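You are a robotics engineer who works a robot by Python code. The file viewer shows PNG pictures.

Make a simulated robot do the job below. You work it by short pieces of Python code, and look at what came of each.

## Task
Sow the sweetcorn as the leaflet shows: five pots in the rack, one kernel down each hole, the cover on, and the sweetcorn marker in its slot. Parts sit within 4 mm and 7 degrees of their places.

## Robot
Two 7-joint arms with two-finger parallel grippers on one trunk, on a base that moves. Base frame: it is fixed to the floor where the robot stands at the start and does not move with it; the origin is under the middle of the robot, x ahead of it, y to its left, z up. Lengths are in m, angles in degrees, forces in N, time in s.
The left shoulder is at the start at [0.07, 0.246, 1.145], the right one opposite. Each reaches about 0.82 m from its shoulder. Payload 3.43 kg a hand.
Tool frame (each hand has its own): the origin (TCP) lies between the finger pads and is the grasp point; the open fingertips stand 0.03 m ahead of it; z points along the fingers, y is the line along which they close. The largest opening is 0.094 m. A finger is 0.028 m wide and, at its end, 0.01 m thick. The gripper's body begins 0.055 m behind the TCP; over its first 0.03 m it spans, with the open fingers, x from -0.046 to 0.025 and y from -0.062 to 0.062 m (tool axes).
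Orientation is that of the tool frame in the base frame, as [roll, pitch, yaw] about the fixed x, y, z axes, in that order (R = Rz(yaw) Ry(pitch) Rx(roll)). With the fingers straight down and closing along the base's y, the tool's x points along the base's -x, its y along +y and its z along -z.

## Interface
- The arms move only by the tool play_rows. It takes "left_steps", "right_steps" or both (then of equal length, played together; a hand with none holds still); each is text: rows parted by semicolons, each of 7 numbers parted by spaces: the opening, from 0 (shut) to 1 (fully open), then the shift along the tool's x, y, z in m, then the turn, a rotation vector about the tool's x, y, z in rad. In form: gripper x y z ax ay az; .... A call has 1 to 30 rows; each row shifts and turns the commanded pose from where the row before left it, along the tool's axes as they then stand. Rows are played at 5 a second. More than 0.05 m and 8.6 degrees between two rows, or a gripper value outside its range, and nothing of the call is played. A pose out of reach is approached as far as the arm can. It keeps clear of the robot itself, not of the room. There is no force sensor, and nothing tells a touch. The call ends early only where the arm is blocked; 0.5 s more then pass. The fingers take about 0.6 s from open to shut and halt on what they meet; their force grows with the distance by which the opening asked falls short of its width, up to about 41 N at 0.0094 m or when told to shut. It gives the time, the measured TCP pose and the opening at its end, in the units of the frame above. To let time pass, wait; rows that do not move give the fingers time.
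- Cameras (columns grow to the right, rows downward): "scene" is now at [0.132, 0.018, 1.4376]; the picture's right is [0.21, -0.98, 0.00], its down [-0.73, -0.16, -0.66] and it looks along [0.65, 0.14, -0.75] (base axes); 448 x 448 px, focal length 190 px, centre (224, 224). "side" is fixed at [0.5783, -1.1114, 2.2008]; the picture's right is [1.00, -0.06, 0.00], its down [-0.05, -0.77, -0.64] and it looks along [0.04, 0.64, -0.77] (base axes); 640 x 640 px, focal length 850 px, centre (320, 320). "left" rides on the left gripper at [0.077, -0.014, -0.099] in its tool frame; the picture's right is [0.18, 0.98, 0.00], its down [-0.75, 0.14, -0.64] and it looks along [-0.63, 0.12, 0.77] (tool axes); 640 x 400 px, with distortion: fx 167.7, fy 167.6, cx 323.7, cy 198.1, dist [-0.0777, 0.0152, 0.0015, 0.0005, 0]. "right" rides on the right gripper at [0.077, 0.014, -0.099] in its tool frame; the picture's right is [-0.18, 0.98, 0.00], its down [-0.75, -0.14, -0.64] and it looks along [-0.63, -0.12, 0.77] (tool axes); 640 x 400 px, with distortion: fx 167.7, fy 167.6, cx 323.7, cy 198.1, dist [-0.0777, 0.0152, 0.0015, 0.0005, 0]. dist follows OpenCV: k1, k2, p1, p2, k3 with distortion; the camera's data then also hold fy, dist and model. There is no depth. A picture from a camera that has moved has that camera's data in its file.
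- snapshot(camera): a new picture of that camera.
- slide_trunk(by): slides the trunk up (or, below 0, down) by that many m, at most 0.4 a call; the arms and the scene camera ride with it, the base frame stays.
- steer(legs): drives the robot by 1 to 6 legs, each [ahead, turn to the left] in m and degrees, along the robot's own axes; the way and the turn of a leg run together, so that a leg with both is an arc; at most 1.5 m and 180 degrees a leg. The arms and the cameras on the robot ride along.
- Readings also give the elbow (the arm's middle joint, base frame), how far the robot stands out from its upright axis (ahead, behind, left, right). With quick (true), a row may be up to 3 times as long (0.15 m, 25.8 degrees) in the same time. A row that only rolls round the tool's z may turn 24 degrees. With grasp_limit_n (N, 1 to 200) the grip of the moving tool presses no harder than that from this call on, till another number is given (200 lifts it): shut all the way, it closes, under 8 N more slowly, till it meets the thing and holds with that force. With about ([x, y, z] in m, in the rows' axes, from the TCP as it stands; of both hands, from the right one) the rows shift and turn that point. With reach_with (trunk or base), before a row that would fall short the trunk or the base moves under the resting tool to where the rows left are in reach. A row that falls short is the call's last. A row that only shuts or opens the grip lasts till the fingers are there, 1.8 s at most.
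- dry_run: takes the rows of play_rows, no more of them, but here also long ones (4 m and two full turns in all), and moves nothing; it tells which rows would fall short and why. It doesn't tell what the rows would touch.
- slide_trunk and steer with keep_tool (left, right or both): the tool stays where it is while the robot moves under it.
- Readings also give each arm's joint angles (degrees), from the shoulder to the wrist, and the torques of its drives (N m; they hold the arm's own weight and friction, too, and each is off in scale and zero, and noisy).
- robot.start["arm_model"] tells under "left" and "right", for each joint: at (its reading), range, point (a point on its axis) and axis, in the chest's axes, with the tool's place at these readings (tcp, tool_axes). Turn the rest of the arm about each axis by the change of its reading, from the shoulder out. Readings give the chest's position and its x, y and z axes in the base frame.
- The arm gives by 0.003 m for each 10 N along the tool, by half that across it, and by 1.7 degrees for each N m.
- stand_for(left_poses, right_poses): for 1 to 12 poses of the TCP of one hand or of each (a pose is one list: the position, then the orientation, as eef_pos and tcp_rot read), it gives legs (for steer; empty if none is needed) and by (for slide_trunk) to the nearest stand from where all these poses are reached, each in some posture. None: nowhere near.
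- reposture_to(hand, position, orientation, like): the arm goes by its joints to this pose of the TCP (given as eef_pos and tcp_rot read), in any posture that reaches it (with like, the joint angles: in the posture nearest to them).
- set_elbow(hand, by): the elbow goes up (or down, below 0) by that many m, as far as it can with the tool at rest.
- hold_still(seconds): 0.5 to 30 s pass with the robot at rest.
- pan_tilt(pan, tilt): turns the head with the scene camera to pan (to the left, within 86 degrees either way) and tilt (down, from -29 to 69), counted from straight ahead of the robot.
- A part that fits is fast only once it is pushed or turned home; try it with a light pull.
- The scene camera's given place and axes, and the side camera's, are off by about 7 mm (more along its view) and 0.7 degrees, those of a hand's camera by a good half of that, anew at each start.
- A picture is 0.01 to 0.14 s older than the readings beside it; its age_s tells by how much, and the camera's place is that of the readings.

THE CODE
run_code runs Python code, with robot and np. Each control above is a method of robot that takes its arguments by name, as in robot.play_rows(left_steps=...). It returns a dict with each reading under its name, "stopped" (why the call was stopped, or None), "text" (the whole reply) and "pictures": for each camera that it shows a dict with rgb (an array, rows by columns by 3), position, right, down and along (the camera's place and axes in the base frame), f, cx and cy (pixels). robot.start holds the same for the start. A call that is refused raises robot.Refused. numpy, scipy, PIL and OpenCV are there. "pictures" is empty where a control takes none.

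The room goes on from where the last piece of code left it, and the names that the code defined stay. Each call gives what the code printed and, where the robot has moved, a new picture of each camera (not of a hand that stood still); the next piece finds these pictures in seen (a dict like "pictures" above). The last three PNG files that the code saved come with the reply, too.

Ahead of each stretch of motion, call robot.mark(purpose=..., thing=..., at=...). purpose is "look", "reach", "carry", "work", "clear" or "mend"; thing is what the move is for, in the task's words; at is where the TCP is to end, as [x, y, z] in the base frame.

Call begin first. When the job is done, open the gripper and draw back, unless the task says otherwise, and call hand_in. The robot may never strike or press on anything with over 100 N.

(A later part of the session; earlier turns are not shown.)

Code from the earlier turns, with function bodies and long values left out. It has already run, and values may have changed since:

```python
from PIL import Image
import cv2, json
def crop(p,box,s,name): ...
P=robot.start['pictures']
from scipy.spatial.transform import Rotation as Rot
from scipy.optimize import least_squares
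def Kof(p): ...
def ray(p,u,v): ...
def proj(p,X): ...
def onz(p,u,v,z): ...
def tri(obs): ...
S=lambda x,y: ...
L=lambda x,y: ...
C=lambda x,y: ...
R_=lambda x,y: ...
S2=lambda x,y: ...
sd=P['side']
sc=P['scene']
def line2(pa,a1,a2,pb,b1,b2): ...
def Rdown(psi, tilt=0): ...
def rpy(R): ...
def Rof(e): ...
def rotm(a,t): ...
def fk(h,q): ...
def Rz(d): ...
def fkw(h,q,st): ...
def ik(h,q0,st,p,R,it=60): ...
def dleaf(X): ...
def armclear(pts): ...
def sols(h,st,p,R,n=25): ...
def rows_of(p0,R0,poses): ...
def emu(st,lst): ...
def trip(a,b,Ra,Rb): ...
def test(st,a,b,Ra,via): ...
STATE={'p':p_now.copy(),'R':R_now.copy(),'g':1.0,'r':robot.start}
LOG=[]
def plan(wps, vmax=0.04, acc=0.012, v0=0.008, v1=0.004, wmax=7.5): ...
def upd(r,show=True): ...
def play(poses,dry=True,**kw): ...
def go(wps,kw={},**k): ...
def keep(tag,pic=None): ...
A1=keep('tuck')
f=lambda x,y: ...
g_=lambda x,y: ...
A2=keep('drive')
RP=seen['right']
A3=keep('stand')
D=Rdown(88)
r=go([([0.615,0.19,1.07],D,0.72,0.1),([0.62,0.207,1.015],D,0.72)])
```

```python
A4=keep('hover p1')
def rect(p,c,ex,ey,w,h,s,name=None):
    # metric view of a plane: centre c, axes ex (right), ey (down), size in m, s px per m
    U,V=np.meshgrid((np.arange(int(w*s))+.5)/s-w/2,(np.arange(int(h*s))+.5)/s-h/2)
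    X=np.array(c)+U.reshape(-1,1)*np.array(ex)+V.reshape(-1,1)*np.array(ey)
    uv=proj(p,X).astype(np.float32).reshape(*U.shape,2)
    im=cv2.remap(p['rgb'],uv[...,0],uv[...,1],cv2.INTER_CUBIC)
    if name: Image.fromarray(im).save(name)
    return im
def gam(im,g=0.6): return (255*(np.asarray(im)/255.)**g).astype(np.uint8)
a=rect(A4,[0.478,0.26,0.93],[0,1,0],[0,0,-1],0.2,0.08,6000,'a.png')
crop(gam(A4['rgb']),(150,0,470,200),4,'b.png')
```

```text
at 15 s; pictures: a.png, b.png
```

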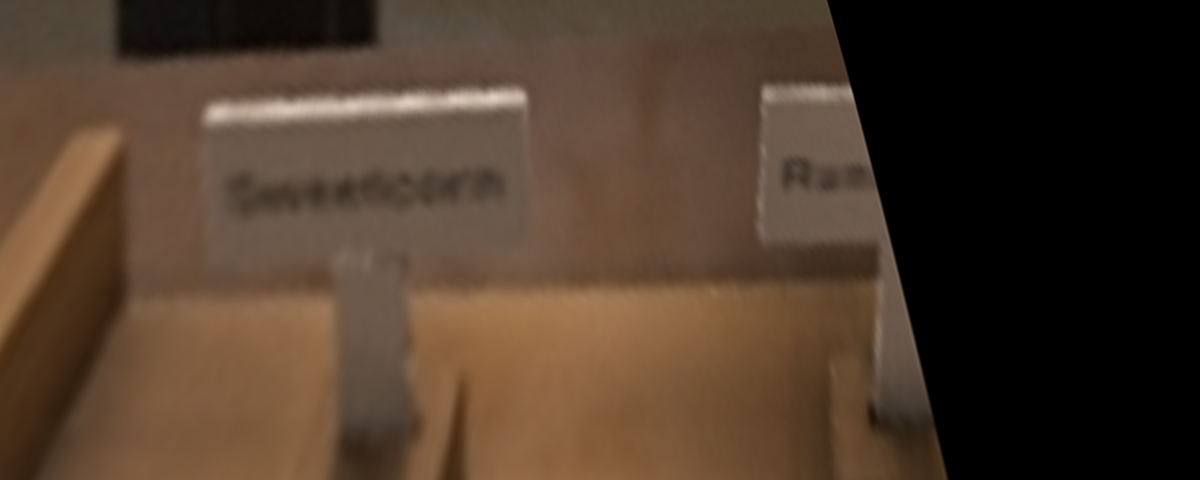

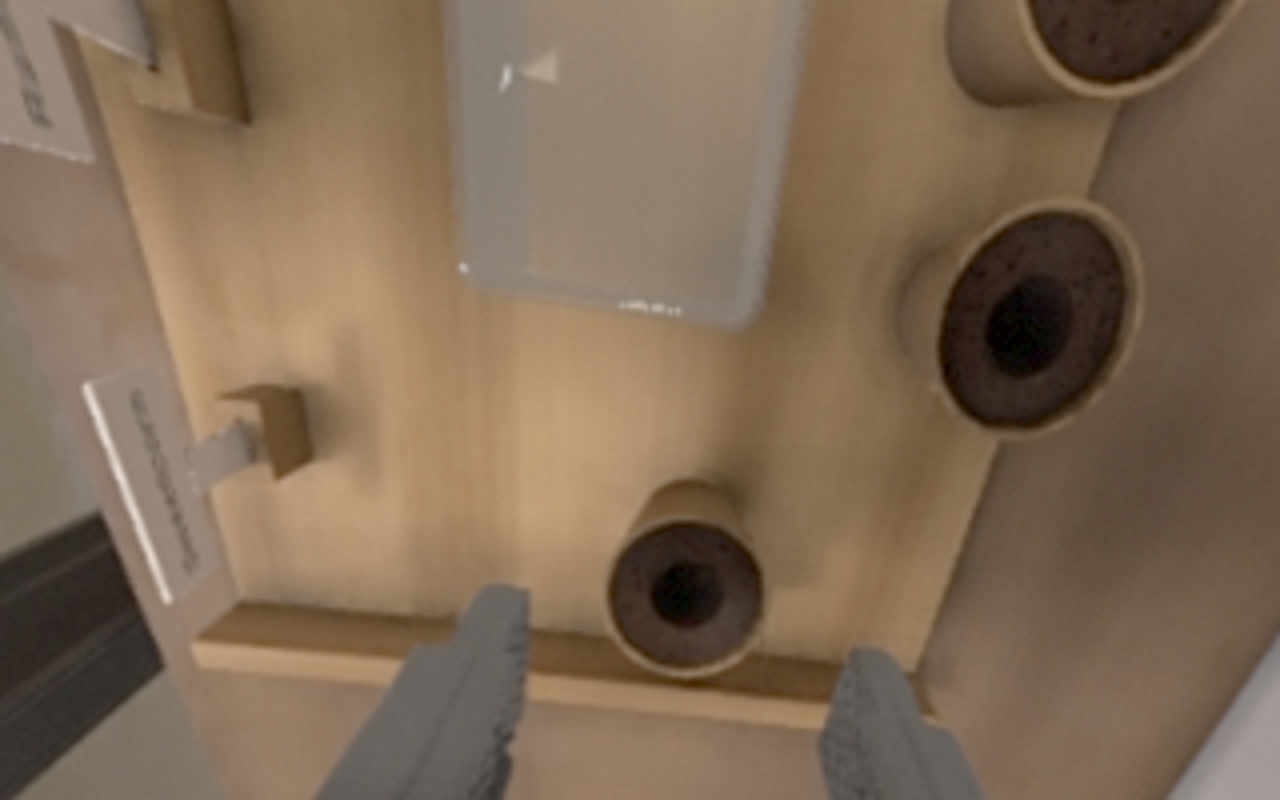

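```python
def camR(p): return np.c_[p['right'],p['down'],p['along']]
for tag,p,s in LOG:
    print(tag,s['R'].T@(p['position']-s['p']),np.round(Rot.from_matrix(s['R'].T@camR(p)).as_rotvec(degrees=True),2))
def grid(p,box,s,name,g=0.7,step=10):
    im=Image.fromarray(gam(p['rgb'],g)).crop(box);im=np.array(im.resize((int(im.width*s),int(im.height*s)),Image.BICUBIC))
    if name: Image.fromarray(im).save(name)
    return im
grid(A3,(230,100,430,240),6,'a.png')
grid(A1,(290,10,510,220),6,'b.png')
grid(A4,(220,120,440,260),6,'c.png',0.5)
```

```text
start [ 0.0779 -0.0148 -0.0992] [-33.42 -27.54  75.97]
tuck [ 0.0783 -0.014  -0.099 ] [-33.18 -27.49  75.94]
drive [ 0.0777 -0.0159 -0.0997] [-33.25 -27.6   75.88]
stand [ 0.0781 -0.0146 -0.0994] [-33.34 -27.68  75.99]
hover p1 [ 0.0784 -0.0154 -0.0982] [-33.25 -27.59  76.12]
at 15 s; pictures: a.png, b.png, c.png
```

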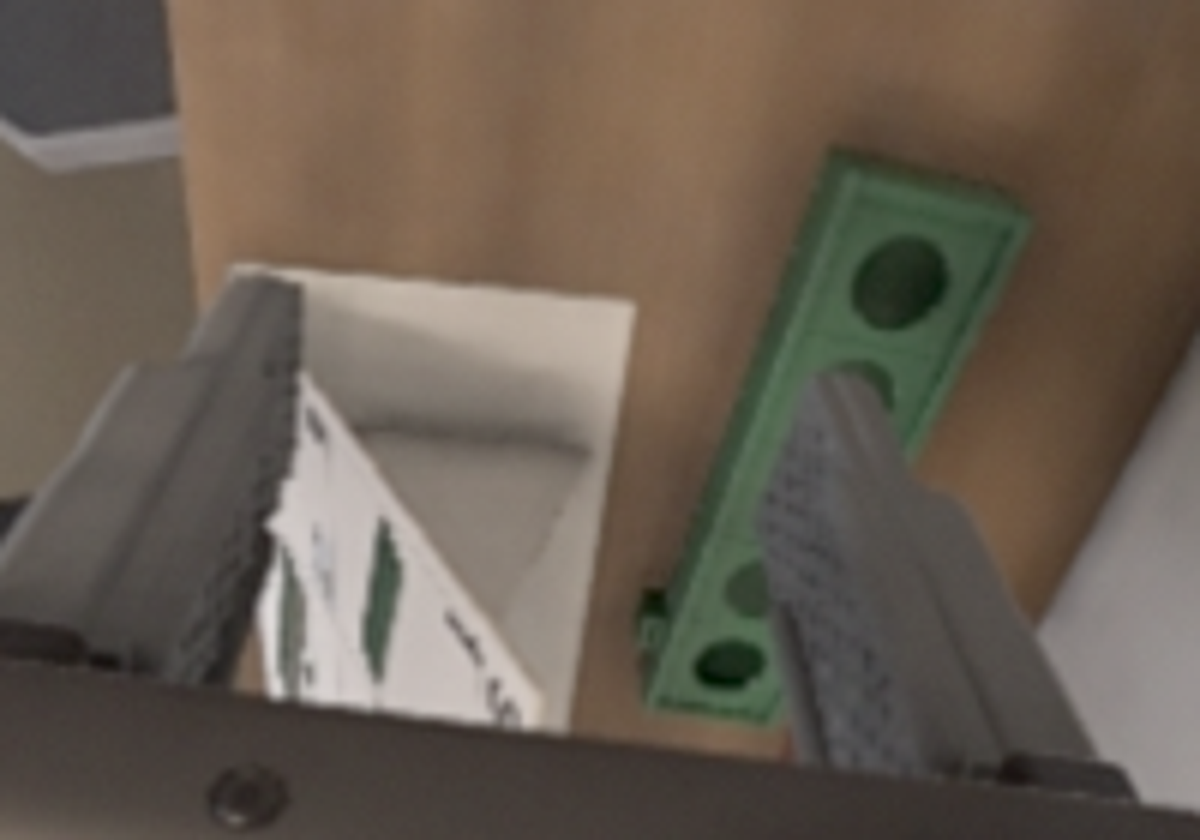

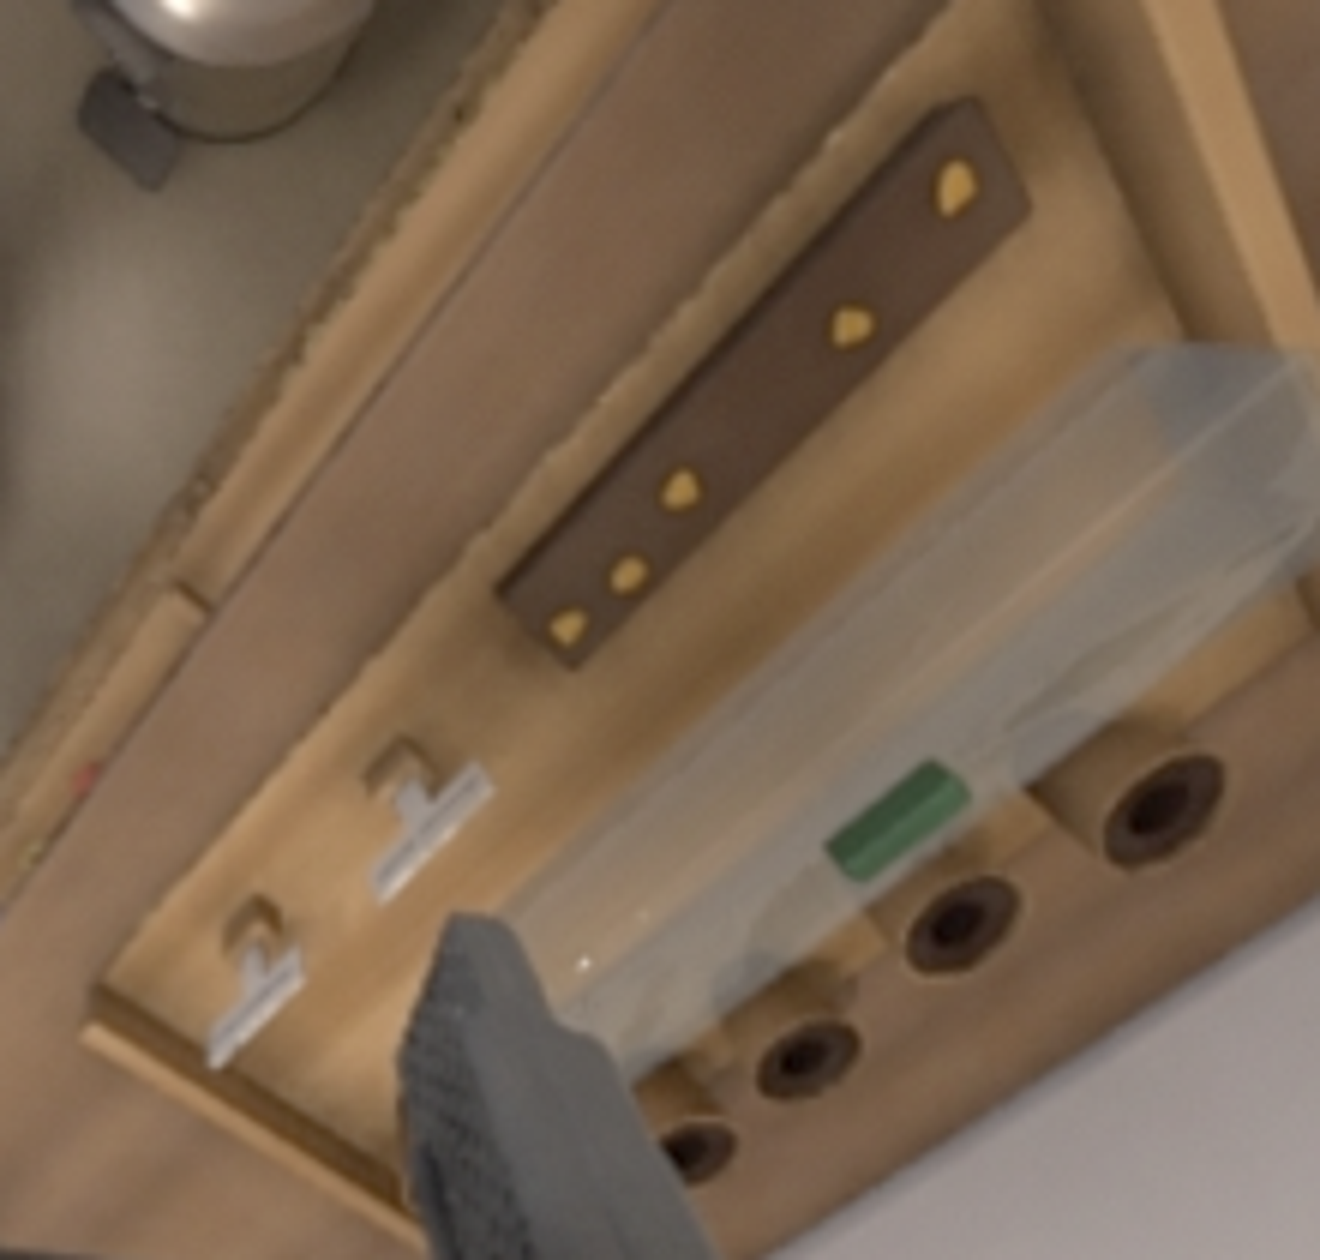

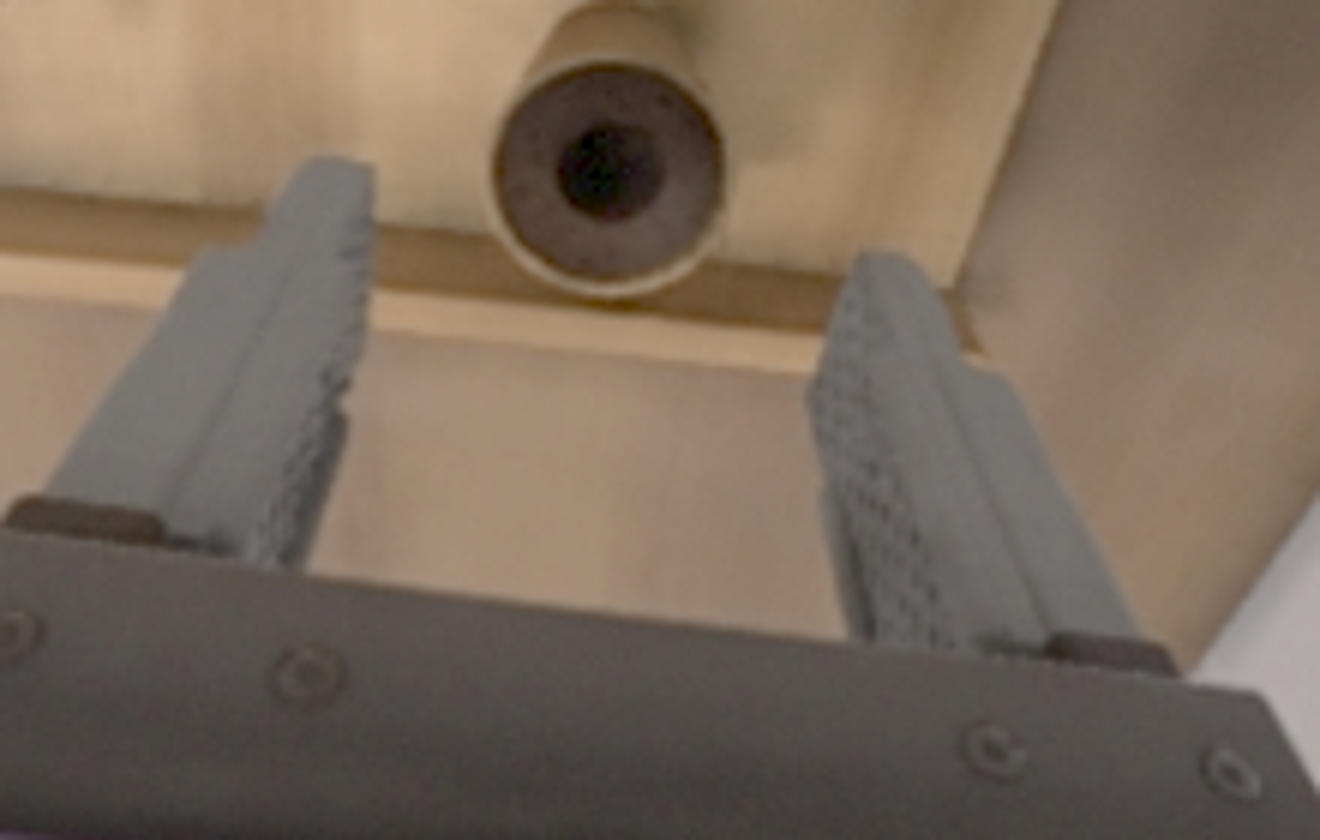

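```python
PICS={'S':P['side'],'L':P['left'],'C':P['scene'],'A1':A1,'A2':A2,'A3':A3,'A4':A4}
KIND={'S':'side','C':'scene'}
s_=lambda x,y:('S',200+x/6,100+y/6);l_=lambda x,y:('L',225+x/5,45+y/5);c_=lambda x,y:('C',70+x/7,170+y/7)
s2_=lambda x,y:('S',190+x/4,300+y/4);a1_=lambda x,y:('A1',290+x/6,10+y/6);a2_=lambda x,y:('A2',340+x/5,y/5);a3_=lambda x,y:('A3',230+x/6,100+y/6);a4_=lambda x,y:('A4',150+x/4,y/4)
OBS={'k1':[s_(224,510),c_(502,474),l_(694,300),a1_(567,627)],'k2':[s_(229,466),c_(459,462),l_(748,320),a1_(628,574)],'k3':[s_(205,421),c_(402,464),l_(818,314),a1_(680,490)],'k4':[s_(208,317),c_(292,441),l_(950,352),a1_(851,327)],'k5':[s_(188,257),c_(215,440),l_(1037,352),a1_(956,186)],
'p1':[s_(616,756),c_(930,283),a4_(686,596)],'p2':[s_(797,592),c_(828,178),l_(374,720),a4_(1038,318)],'p3':[s_(761,475),c_(717,170),l_(503,728),a1_(809,1060)],'p4':[s_(716,346),c_(587,162),l_(652,730),a1_(962,924)],'p5':[s_(735,220),c_(479,135),a1_(1165,810)],
't1':[s_(133,965),l_(60,80),a1_(82,1040),a4_(195,668)],
'm1a':[l_(162,225),a1_(215,1063),a4_(168,601)],'m1b':[l_(325,246),a1_(303,981),a4_(88,383)],
'h1':[s2_(725,297),a3_(901,282)],'h3':[s2_(740,511),a2_(312,90)],'h4':[s2_(747,627),a2_(327,284)],'h5':[s2_(755,749),a2_(340,441),a3_(731,664)],
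'lb':[s2_(502,420),a3_(634,302)],'slot':[s2_(637,742),a2_(219,458),a3_(652,632)],'lt':[s2_(395,72),('C',300+315/7,180+92/7)]}
CT=np.mean([s['R'].T@(p['position']-s['p']) for _,p,s in LOG],0);CR=Rot.from_matrix([s['R'].T@camR(p) for _,p,s in LOG]).mean().as_matrix()
TOOLCAM=dict(P['left'],position=CT,right=CR[:,0],down=CR[:,1],along=CR[:,2])
TIPS=[(1,-0.0677/2,220+372/6,120+163/6),(1,0.0677/2,220+861/6,120+251/6),(-1,0.0677/2,220+808/6,120+395/6),
      (1,-0.071/2,230+303/6,100+286/6),(1,0.071/2,230+817/6,100+372/6),(-1,0.071/2,230+760/6,100+512/6)]
def corr(p,d):
    R=camR(p);R2=R@Rot.from_rotvec(d[3:]).as_matrix()
    return dict(p,position=p['position']+R@d[:3],right=R2[:,0],down=R2[:,1],along=R2[:,2])
CAL={'left':np.zeros(6),'side':np.zeros(6),'scene':np.zeros(6)}
def BA(verbose=True,tipw=1.0):
    global PTS,TW
    names=list(OBS);X0=np.array([tri([(corr(PICS[k],CAL[KIND.get(k,'left')]),u,v) for k,u,v in OBS[n]])[0] for n in names])
    hk=[k for k in PICS if k not in KIND]
    def unpack(x): return {'left':x[:6],'side':x[6:12],'scene':x[12:18]},x[18],x[19:19+6*len(hk)].reshape(-1,6),x[19+6*len(hk):].reshape(-1,3)
    def res(x,show=False):
        cal,w,dp,X=unpack(x);pc={k:corr(p,cal[KIND.get(k,'left')]+(dp[hk.index(k)] if k in hk else 0)) for k,p in PICS.items()};r=[]
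        for n,Xn in zip(names,X):
            e=[proj(pc[k],Xn)[0]-(u,v) for k,u,v in OBS[n]];r+=list(np.ravel(e)/0.4)
            if show:print(n,Xn,[(o[0],np.round(a,1).tolist()) for o,a in zip(OBS[n],e)])
        tc=corr(TOOLCAM,cal['left'])
        e=[proj(tc,[sx*w,y,0.03])[0]-(u,v) for sx,y,u,v in TIPS];r+=list(np.ravel(e)/0.6*tipw)
        if show:print('tips',np.round(e,1).tolist(),w)
        r+=list(cal['left']/np.r_[[0.003]*3,[0.005]*3])+list(cal['side']/np.r_[.006,.006,.012,[0.01]*3])+list(cal['scene']/np.r_[.006,.006,.012,[0.01]*3])+[(w-0.013)/0.002]
        r+=list((dp/np.r_[[0.0003]*3,[0.001]*3]).ravel())
        return np.array(r)
    x0=np.r_[CAL['left'],CAL['side'],CAL['scene'],0.013,np.zeros(6*len(hk)),X0.ravel()]
    s=least_squares(res,x0,loss='soft_l1',f_scale=1.5,x_scale=0.001)
    cal,TW,dp,X=unpack(s.x);CAL.update({k:v.copy() for k,v in cal.items()});PTS=dict(zip(names,X))
    if verbose:res(s.x,True)
    sd_=np.sqrt(np.diag(np.linalg.inv(s.jac.T@s.jac)))
    for i,k in enumerate(CAL):print(k,np.round(CAL[k][:3]*1000,1),np.round(np.degrees(CAL[k][3:]),2),'sd',np.round(sd_[6*i:6*i+3]*1000,1),np.round(np.degrees(sd_[6*i+3:6*i+6]),2))
    print('cam in tool',corr(TOOLCAM,CAL['left'])['position'],'cost',s.cost,len(s.fun)-len(x0))
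BA()
```

```text
k1 [0.4805 0.3878 0.8895] [('S', [-0.2, 0.2]), ('C', [0.0, -0.1]), ('L', [-0.0, -0.1]), ('A1', [0.2, 0.0])]
k2 [0.4829 0.4131 0.8894] [('S', [-0.0, 0.2]), ('C', [0.0, -0.1]), ('L', [0.2, -0.2]), ('A1', [0.2, 0.2])]
k3 [0.4744 0.4407 0.8896] [('S', [0.2, 0.0]), ('C', [-0.1, 0.1]), ('L', [-0.0, -0.3]), ('A1', [0.2, 0.1])]
k4 [0.4761 0.5039 0.8897] [('S', [0.3, -0.1]), ('C', [-0.0, 0.0]), ('L', [0.0, -0.3]), ('A1', [0.0, 0.0])]
k5 [0.4679 0.5425 0.8897] [('S', [0.2, -0.2]), ('C', [0.1, 0.1]), ('L', [0.0, -0.1]), ('A1', [-0.1, -0.0])]
p1 [0.6213 0.2004 0.9299] [('S', [-0.5, 0.1]), ('C', [-0.1, -0.1]), ('A4', [0.2, 0.0])]
p2 [0.6933 0.2824 0.9285] [('S', [0.0, 0.1]), ('C', [0.1, -0.1]), ('L', [0.6, 0.4]), ('A4', [-0.1, 0.1])]
p3 [0.6849 0.3471 0.9293] [('S', [0.0, -0.0]), ('C', [0.1, -0.0]), ('L', [0.2, 0.1]), ('A1', [-0.2, 0.0])]
p4 [0.673  0.4233 0.9285] [('S', [-0.0, 0.1]), ('C', [0.0, 0.5]), ('L', [0.2, 0.2]), ('A1', [0.0, 0.2])]
p5 [0.6857 0.499  0.9283] [('S', [-0.0, 0.1]), ('C', [0.0, -0.1]), ('A1', [0.0, -0.0])]
t1 [0.4481 0.1392 0.9031] [('S', [-0.2, -0.8]), ('L', [-0.9, -0.1]), ('A1', [-0.0, -0.1]), ('A4', [0.5, -0.4])]
m1a [0.4817 0.1901 0.9493] [('L', [-0.1, -0.2]), ('A1', [-0.0, 1.0]), ('A4', [0.1, -0.3])]
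m1b [0.48   0.2426 0.9496] [('L', [-1.4, 0.1]), ('A1', [-0.0, -0.1]), ('A4', [-0.0, -0.2])]
h1 [ 0.731  -0.1714  0.8929] [('S', [-0.0, 0.0]), ('A3', [0.0, 0.0])]
h3 [ 0.7248 -0.292   0.8957] [('S', [-0.0, 0.0]), ('A2', [0.0, -0.0])]
h4 [ 0.7214 -0.3516  0.8956] [('S', [-0.0, 0.0]), ('A2', [0.0, -0.0])]
h5 [ 0.7186 -0.4101  0.8932] [('S', [0.1, 0.0]), ('A2', [-0.2, -0.1]), ('A3', [0.0, 0.3])]
lb [ 0.622  -0.2131  0.8628] [('S', [-0.1, 0.0]), ('A3', [0.1, 0.0])]
slot [ 0.6693 -0.3988  0.8854] [('S', [0.3, -0.0]), ('A2', [-0.3, 0.0]), ('A3', [-0.1, 0.1])]
lt [ 0.5811 -0.2077  1.1173] [('S', [0.0, -0.0]), ('C', [0.0, 0.0])]
tips [[1.3, 0.9], [-0.2, -0.2], [-0.3, 0.1], [0.7, 0.1], [-1.0, -0.1], [-0.6, 0.8]] 0.01299281379952625
left [1.5 4.4 3.9] [0.13 0.19 0.2 ] sd [0.6 0.5 1.1] [0.14 0.14 0.14]
side [ 1.5 -2.6  1.9] [-0.11 -0.04  0.65] sd [5.  5.2 5.5] [0.17 0.17 0.16]
scene [ 1.2 -0.7 10.9] [-0.08  0.41 -0.08] sd [4.3 3.4 3.7] [0.29 0.35 0.17]
cam in tool [ 0.0726 -0.0124 -0.0989] cost 36.01045086374031 80
at 15 s; pictures: none, as the robot has not moved
```

```python
def cp(p,kind='left'): return corr(p,CAL[kind])
def rect(p,c,ex,ey,w,h,s,g=0.7,tick=0.01):
    U,V=np.meshgrid((np.arange(int(w*s))+.5)/s-w/2,(np.arange(int(h*s))+.5)/s-h/2)
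    X=np.array(c)+U.reshape(-1,1)*np.array(ex)+V.reshape(-1,1)*np.array(ey)
    uv=(proj(p,X)-0.5).astype(np.float32).reshape(*U.shape,2)
    im=gam(cv2.remap(p['rgb'],uv[...,0],uv[...,1],cv2.INTER_CUBIC),g).copy()
    if tick:
        for a in np.arange(-50,51)*tick:
            for b in np.arange(-50,51)*tick:
                if abs(a)<w/2 and abs(b)<h/2: cv2.circle(im,(int((a+w/2)*s),int((b+h/2)*s)),3 if (a==0 and b==0) else 1,(0,255,255),-1)
    return im
def top(p,c,w=0.08,h=0.08,s=6000,**k): return rect(p,c,[1,0,0],[0,-1,0],w,h,s,**k)
def sv(ims,name): Image.fromarray(np.hstack(ims)).save(name)
sv([top(cp(A4),PTS['p1']),top(cp(A4),PTS['p2']),top(cp(A2),PTS['h3'])],'a.png')
sv([rect(cp(sd,'side'),PTS['p2']-[0,0,0.03],[1,0,0],[0,0,-1],0.08,0.12,6000),rect(cp(sc,'scene'),PTS['p1']-[0,0,0.03],[0,-1,0],[0,0,-1],0.08,0.12,6000),top(cp(A4),[*PTS['p1'][:2],0.866],0.08,0.12)],'b.png')
sv([top(cp(sd,'side'),[0.7248,-0.292,0.895],0.14,0.36,3000),top(cp(A2),[0.7248,-0.292,0.895],0.14,0.36,3000),top(cp(A3),[0.7248,-0.292,0.895],0.14,0.36,3000)],'c.png')
```

```text
at 15 s; pictures: a.png, b.png, c.png
```

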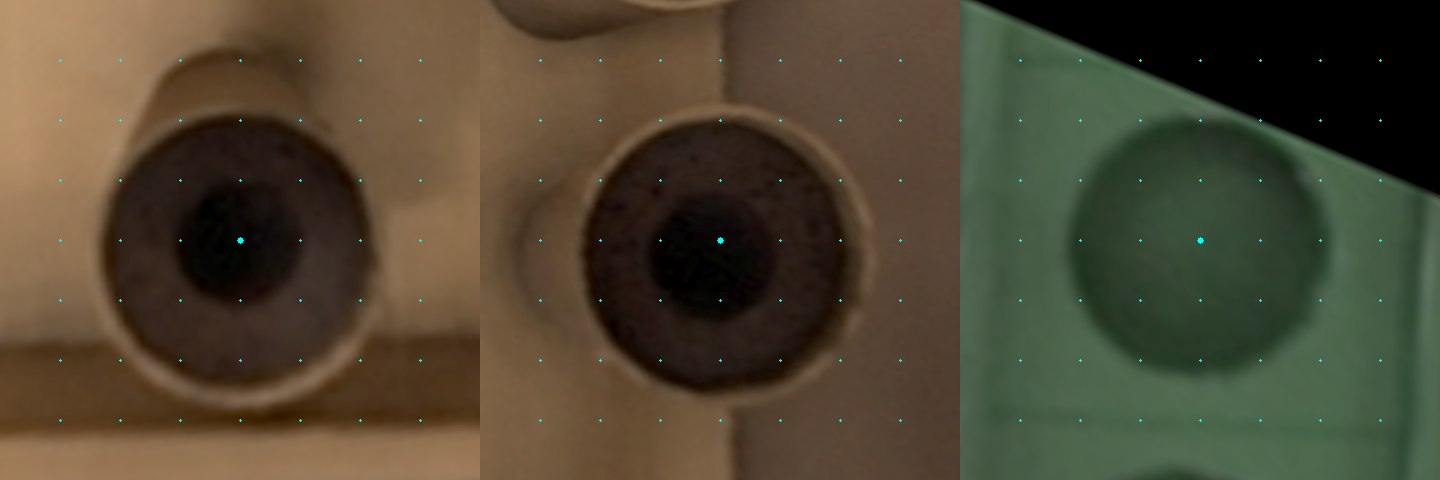

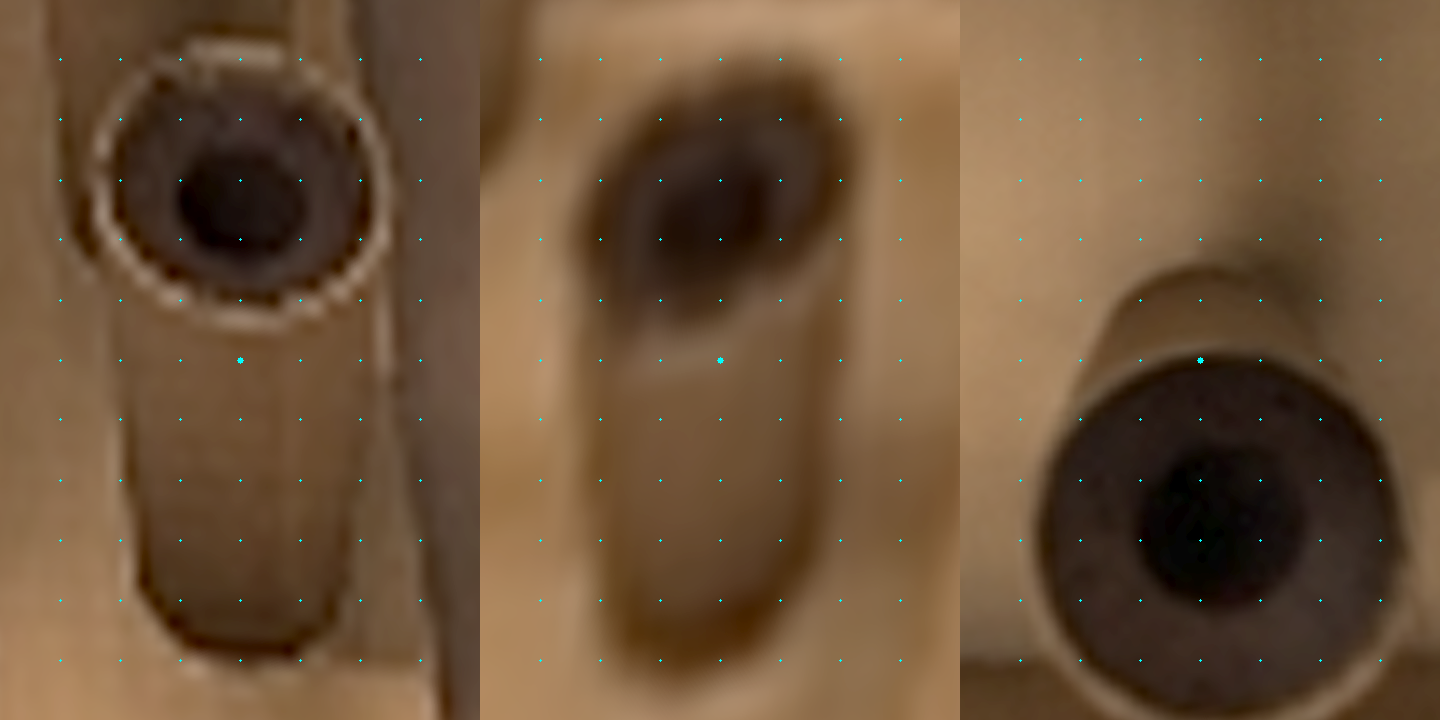

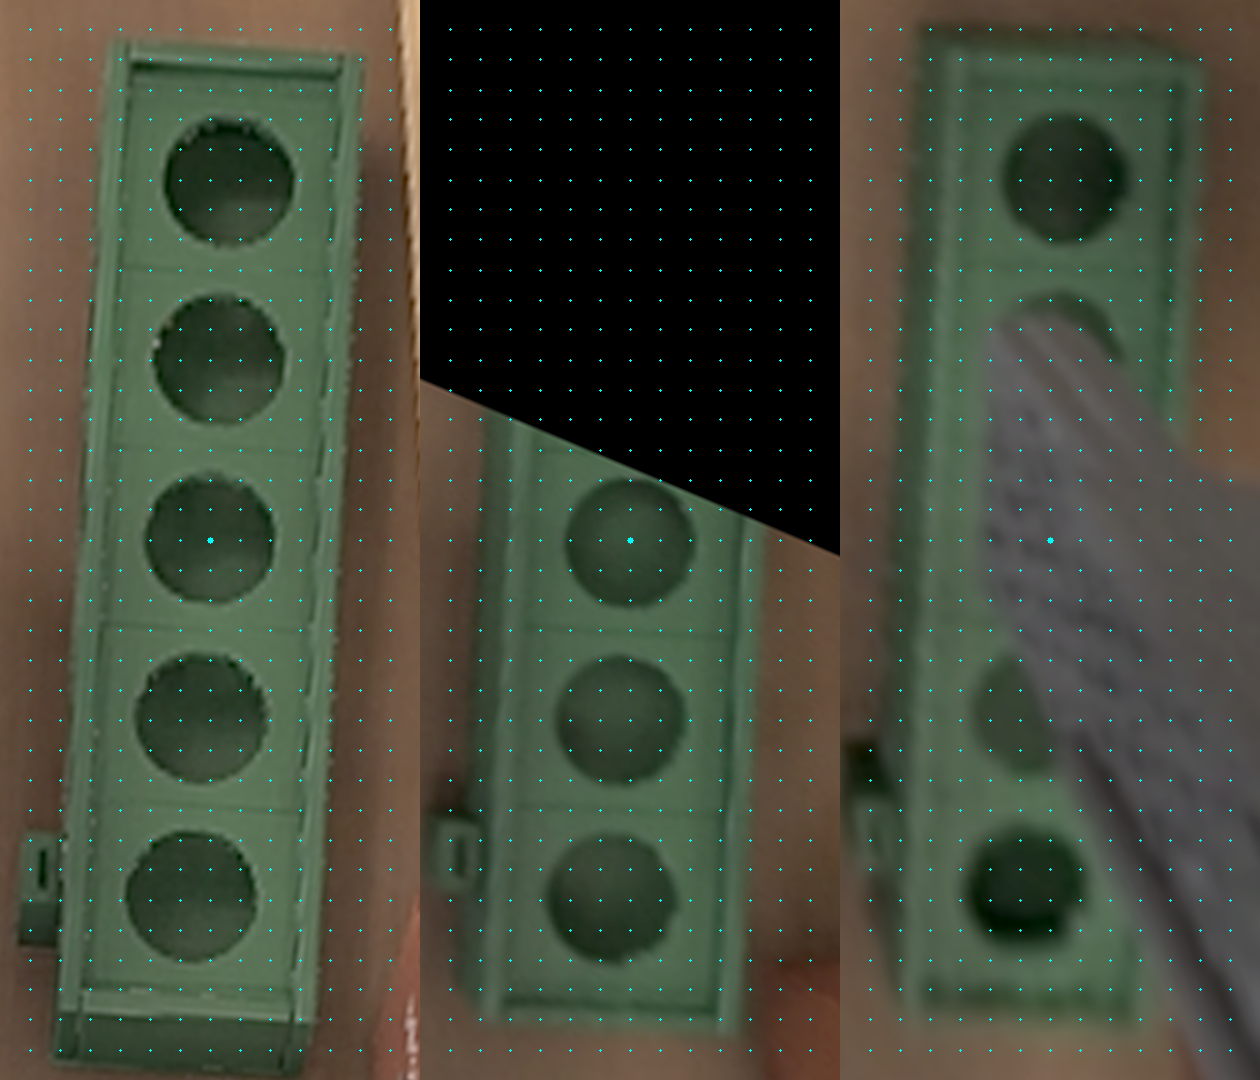

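```python
from scipy.ndimage import map_coordinates, gaussian_filter
def fitc(p,c,r0,sign=1,dr=0.004,arc=None,ch=None,it=2):
    # circle in the level plane through c; sign=+1: dark inside. arc=(from,to) deg
    c=np.array(c,float);G=p['rgb'].astype(float);G=G.mean(2) if ch is None else G[...,ch];G=np.sqrt(G)
    th=np.radians(np.linspace(*(arc or (0,355)),72))
    for _ in range(it):
        rr=np.linspace(r0-dr,r0+dr,41)
        X=c+np.stack([np.outer(np.cos(th),rr),np.outer(np.sin(th),rr),np.zeros((len(th),41))],-1)
        uv=proj(p,X.reshape(-1,3))-0.5
        I=map_coordinates(G,[uv[:,1],uv[:,0]],order=3,mode='nearest').reshape(len(th),41)
        d=sign*np.gradient(gaussian_filter(I,(0.7,1.5)),axis=1);k=d.argmax(1);w=d.max(1).clip(0)
        inside=((uv[:,0]>1)&(uv[:,1]>1)&(uv[:,0]<G.shape[1]-2)&(uv[:,1]<G.shape[0]-2)).reshape(len(th),41).all(1)
        ok=(k>0)&(k<40)&(w>0.25*np.median(w))&inside;E=c[:2]+np.c_[np.cos(th),np.sin(th)]*rr[k][:,None]
        s=least_squares(lambda x:np.linalg.norm(E[ok]-x[:2],axis=1)-x[2],[c[0],c[1],r0],loss='cauchy',f_scale=0.0004,x_scale=0.001)
        c[:2]=s.x[:2];r0=s.x[2];dr=min(dr,0.003)
    return c,round(r0,4),round(float(np.median(np.abs(s.fun)))*1000,2),int(ok.sum())
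def fuse(pic):
    R=camR(pic)@CR.T;p=pic['position']-R@CT
    STATE['p']=(STATE['p']+p)/2;STATE['R']=Rot.from_matrix([R,STATE['R']]).mean().as_matrix()
for z in (0.924,0.928): print(z,fitc(cp(A4),[0.6213,0.199,z],0.01),fitc(cp(A4),[0.692,0.281,z],0.01),fitc(cp(sd,'side'),[0.693,0.282,z],0.01),fitc(cp(P['left']),[0.693,0.282,z],0.01))
fuse(A4)
D=Rdown(87)
r=go([([0.6213,0.1983,0.985],D,0.72,0.02),([0.6213,0.1983,0.943],D,0.72)],vmax=0.025)
A5=keep('at p1',robot.snapshot(camera='left')['pictures']['left'])
c,*rest=fitc(cp(A5),[0.6213,0.1983,0.926],0.01);print(c,rest)
if np.linalg.norm(c[:2]-STATE['p'][:2])<0.004:
    r=play([(0.0,STATE['p'],STATE['R'])],grasp_limit_n=12)
```

```text
0.924 (array([0.6215, 0.1972, 0.924 ]), np.float64(0.0106), 0.17, 72) (array([0.6942, 0.2796, 0.924 ]), np.float64(0.0108), 0.31, 72) (array([0.6936, 0.2829, 0.924 ]), np.float64(0.0107), 0.26, 72) (array([0.6971, 0.2819, 0.924 ]), np.float64(0.0099), 0.18, 72)
0.928 (array([0.6212, 0.1989, 0.928 ]), np.float64(0.0103), 0.17, 72) (array([0.6924, 0.2796, 0.928 ]), np.float64(0.0106), 0.29, 72) (array([0.6932, 0.2785, 0.928 ]), np.float64(0.0106), 0.22, 72) (array([0.6941, 0.2821, 0.928 ]), np.float64(0.0098), 0.16, 72)
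t 16.6 stopped None tcp [0.621, 0.1972, 0.9439] [-179.9, -0.1, 87.0] open 0.0678 
  q [130.9, 128.5, 61.3, 111.1, -64.1, -130.0, -29.5] elbow [0.2999, 0.2663, 1.0676] base [0.0899, -0.1774, -30.0] [0.0903, -0.1788, 1.1826]
  rows 5 err mm [-0.3 -1.1  0.9] deg [0.11 0.09 0.  ]
[0.6207 0.1977 0.926 ] [np.float64(0.0079), 0.83, 65]
t 21.3 stopped None tcp [0.6227, 0.198, 0.9455] [-180.0, -0.1, 86.7] open 0.0 
  q [131.6, 128.5, 61.2, 111.0, -64.0, -130.6, -29.4] elbow [0.3024, 0.2649, 1.0663] base [0.0899, -0.1775, -30.1] [0.0895, -0.179, 1.1838]
  rows 1 err mm [1.7 0.8 1.6] deg [-0.01 -0.1  -0.3 ]
at 21 s; pictures: scene, left, side
```

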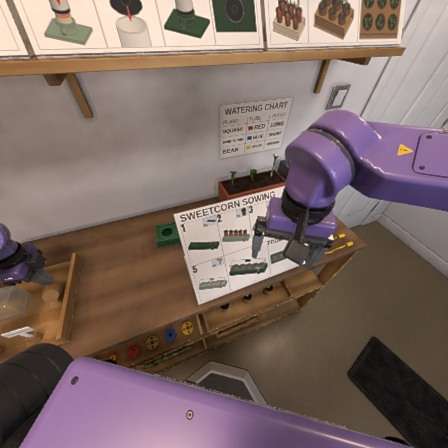

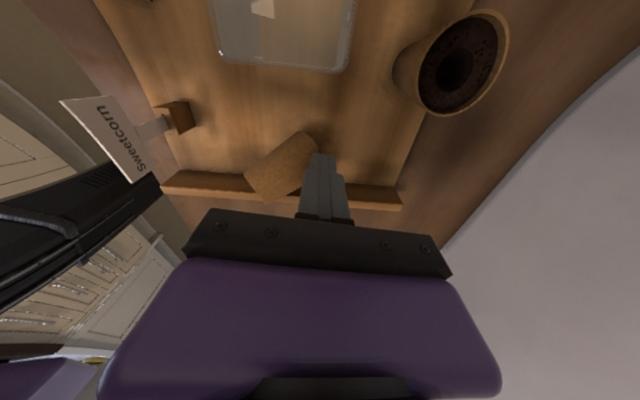

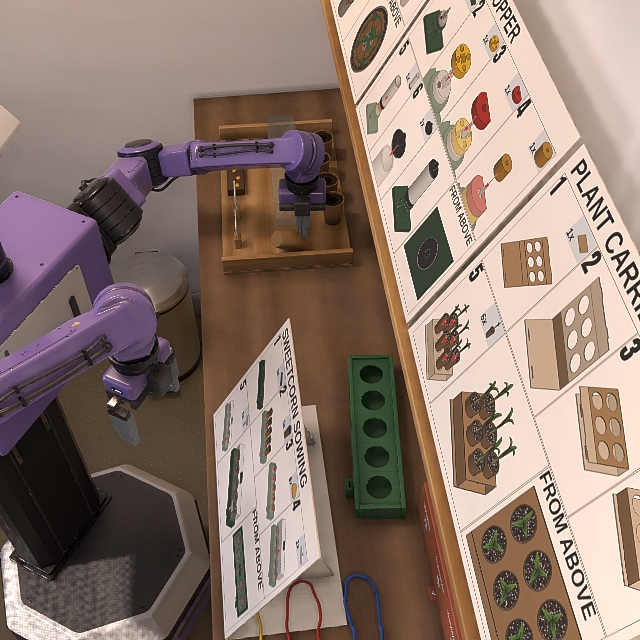

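```python
A6=keep('fallen');SD6=seen['side'];SC6=seen['scene']
grid(A5,(130,0,530,260),3.2,'a.png',0.6)
grid(A6,(200,100,420,240),6,'b.png',0.6)
grid(SD6,(230,150,370,280),8,'c.png',0.7)
print(A5['position'],A5['age_s'],A6['position'],r['text'])
```

```text
[0.6097 0.2768 1.0441] 0.12 [0.6103 0.2765 1.0463] time_s: 21.3
left_eef_pos: [0.6227, 0.198, 0.9455]
left_tcp_rot: [-180.0, -0.1, 86.7]
left_opening: 0.0
left_joint angles: [131.6, 128.5, 61.2, 111.0, -64.0, -130.6, -29.4]
left_joint torques: [0.05, -6.34, 3.59, 1.77, 0.3, -0.09, 0.02]
left_elbow: [0.3024, 0.2649, 1.0663]
right_eef_pos: [0.3701, -0.4021, 1.1775]
right_tcp_rot: [179.9, 0.0, 149.8]
right_opening: 0.0937
right_joint angles: [142.9, 29.9, 70.5, 114.1, 104.4, 99.6, -137.4]
right_joint torques: [14.95, 0.39, 4.66, -3.31, 0.05, -0.04, 0.04]
right_elbow: [0.1106, -0.6158, 1.3874]
left joints allow a turn about the tool's z of: [160.0, -210.0]
trunk travel left (down, up): [-0.763, 0.077]
robot x, y, heading: [0.0899, -0.1775, -30.1]
stands out: [0.414, 0.272, 0.681, 0.436]
chest position: [0.0895, -0.179, 1.1838]
chest axes: [[0.8647, -0.5023, 0.0001], [0.5023, 0.8647, 0.0006], [-0.0004, -0.0005, 1.0]]
head pan, tilt: [12.4, 48.5]
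at 21 s; pictures: a.png, b.png, c.png
```

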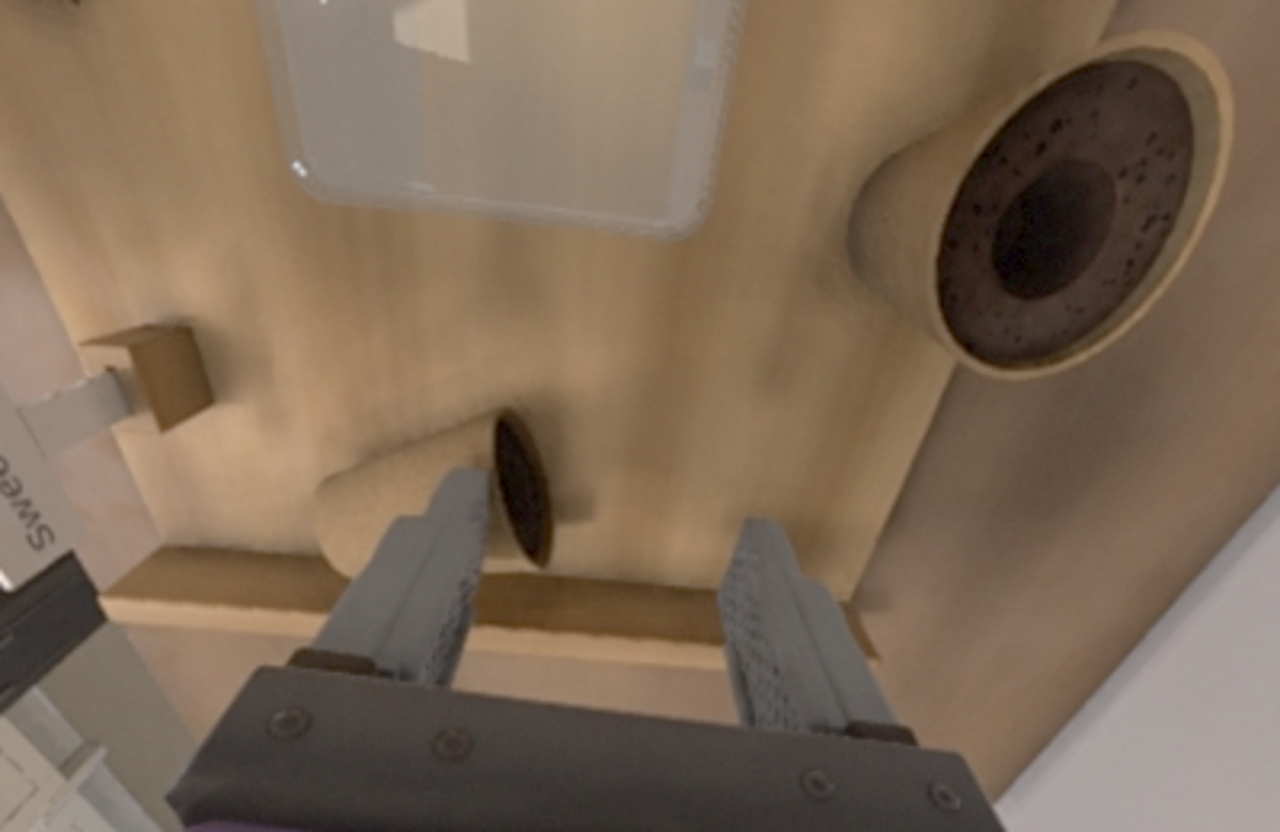

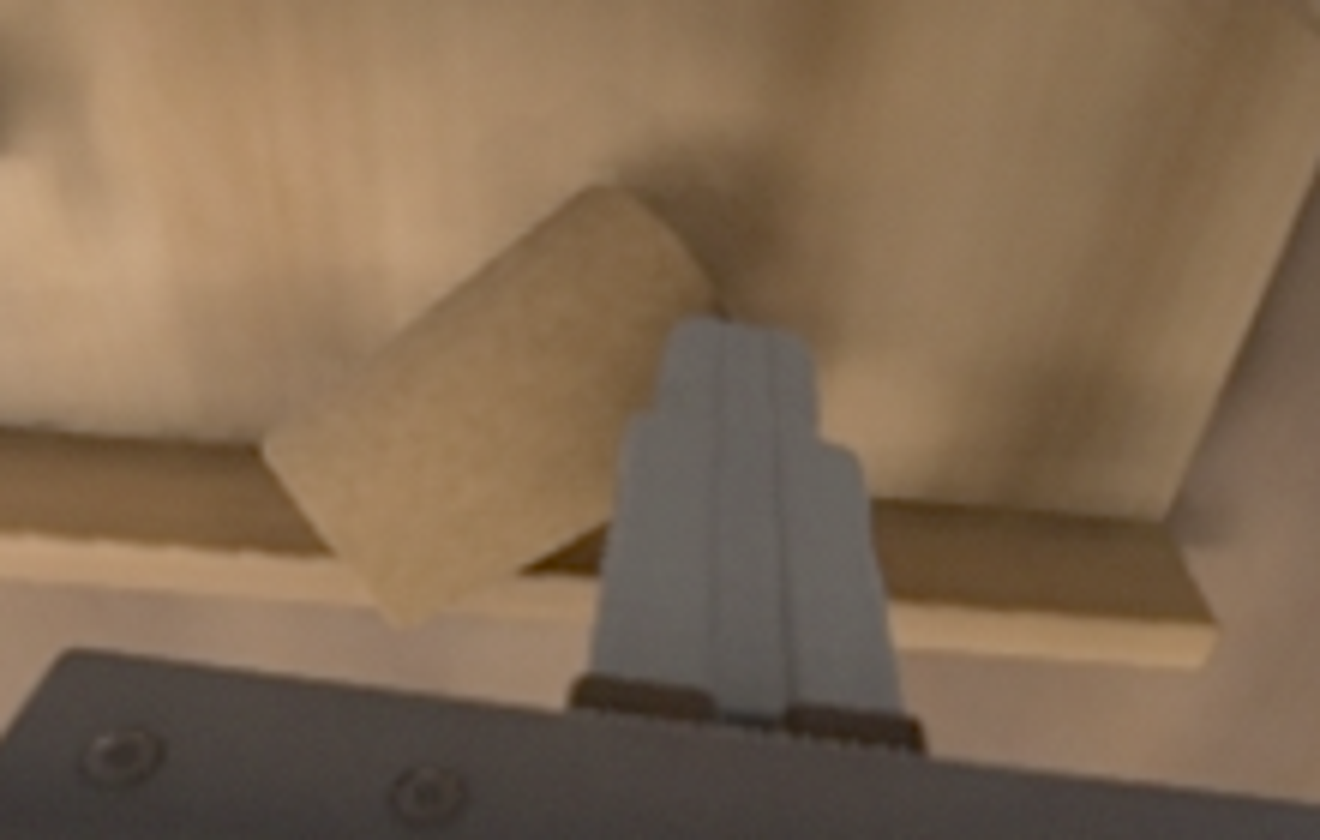

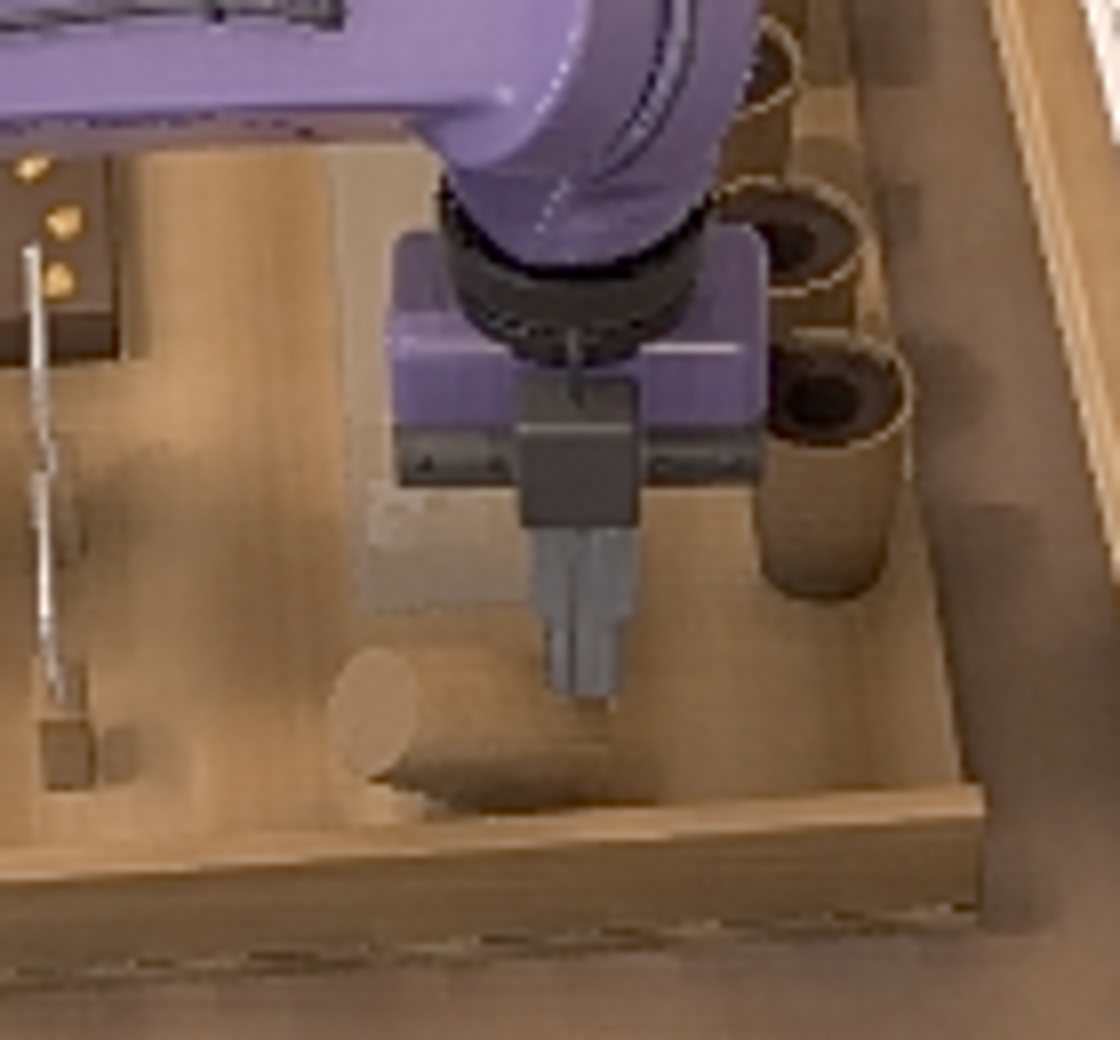

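```python
print('base',tri([(cp(SD6,'side'),230+375/8,150+713/8),(cp(A6),200+331/6,100+540/6)]))
s7=robot.snapshot(camera='left')['pictures']['left'];s8=robot.snapshot(camera='side')['pictures']['side'];s9=robot.snapshot(camera='scene')['pictures']['scene']
grid(s7,(200,100,420,240),5,'a.png',0.6)
grid(s8,(250,200,340,270),12,'b.png',0.7)
grid(s9,(0,240,100,345),10,'c.png',0.6)
```

```text
base (array([0.564 , 0.1722, 0.9238]), [0.002, 0.002])
at 21 s; pictures: a.png, b.png, c.png
```

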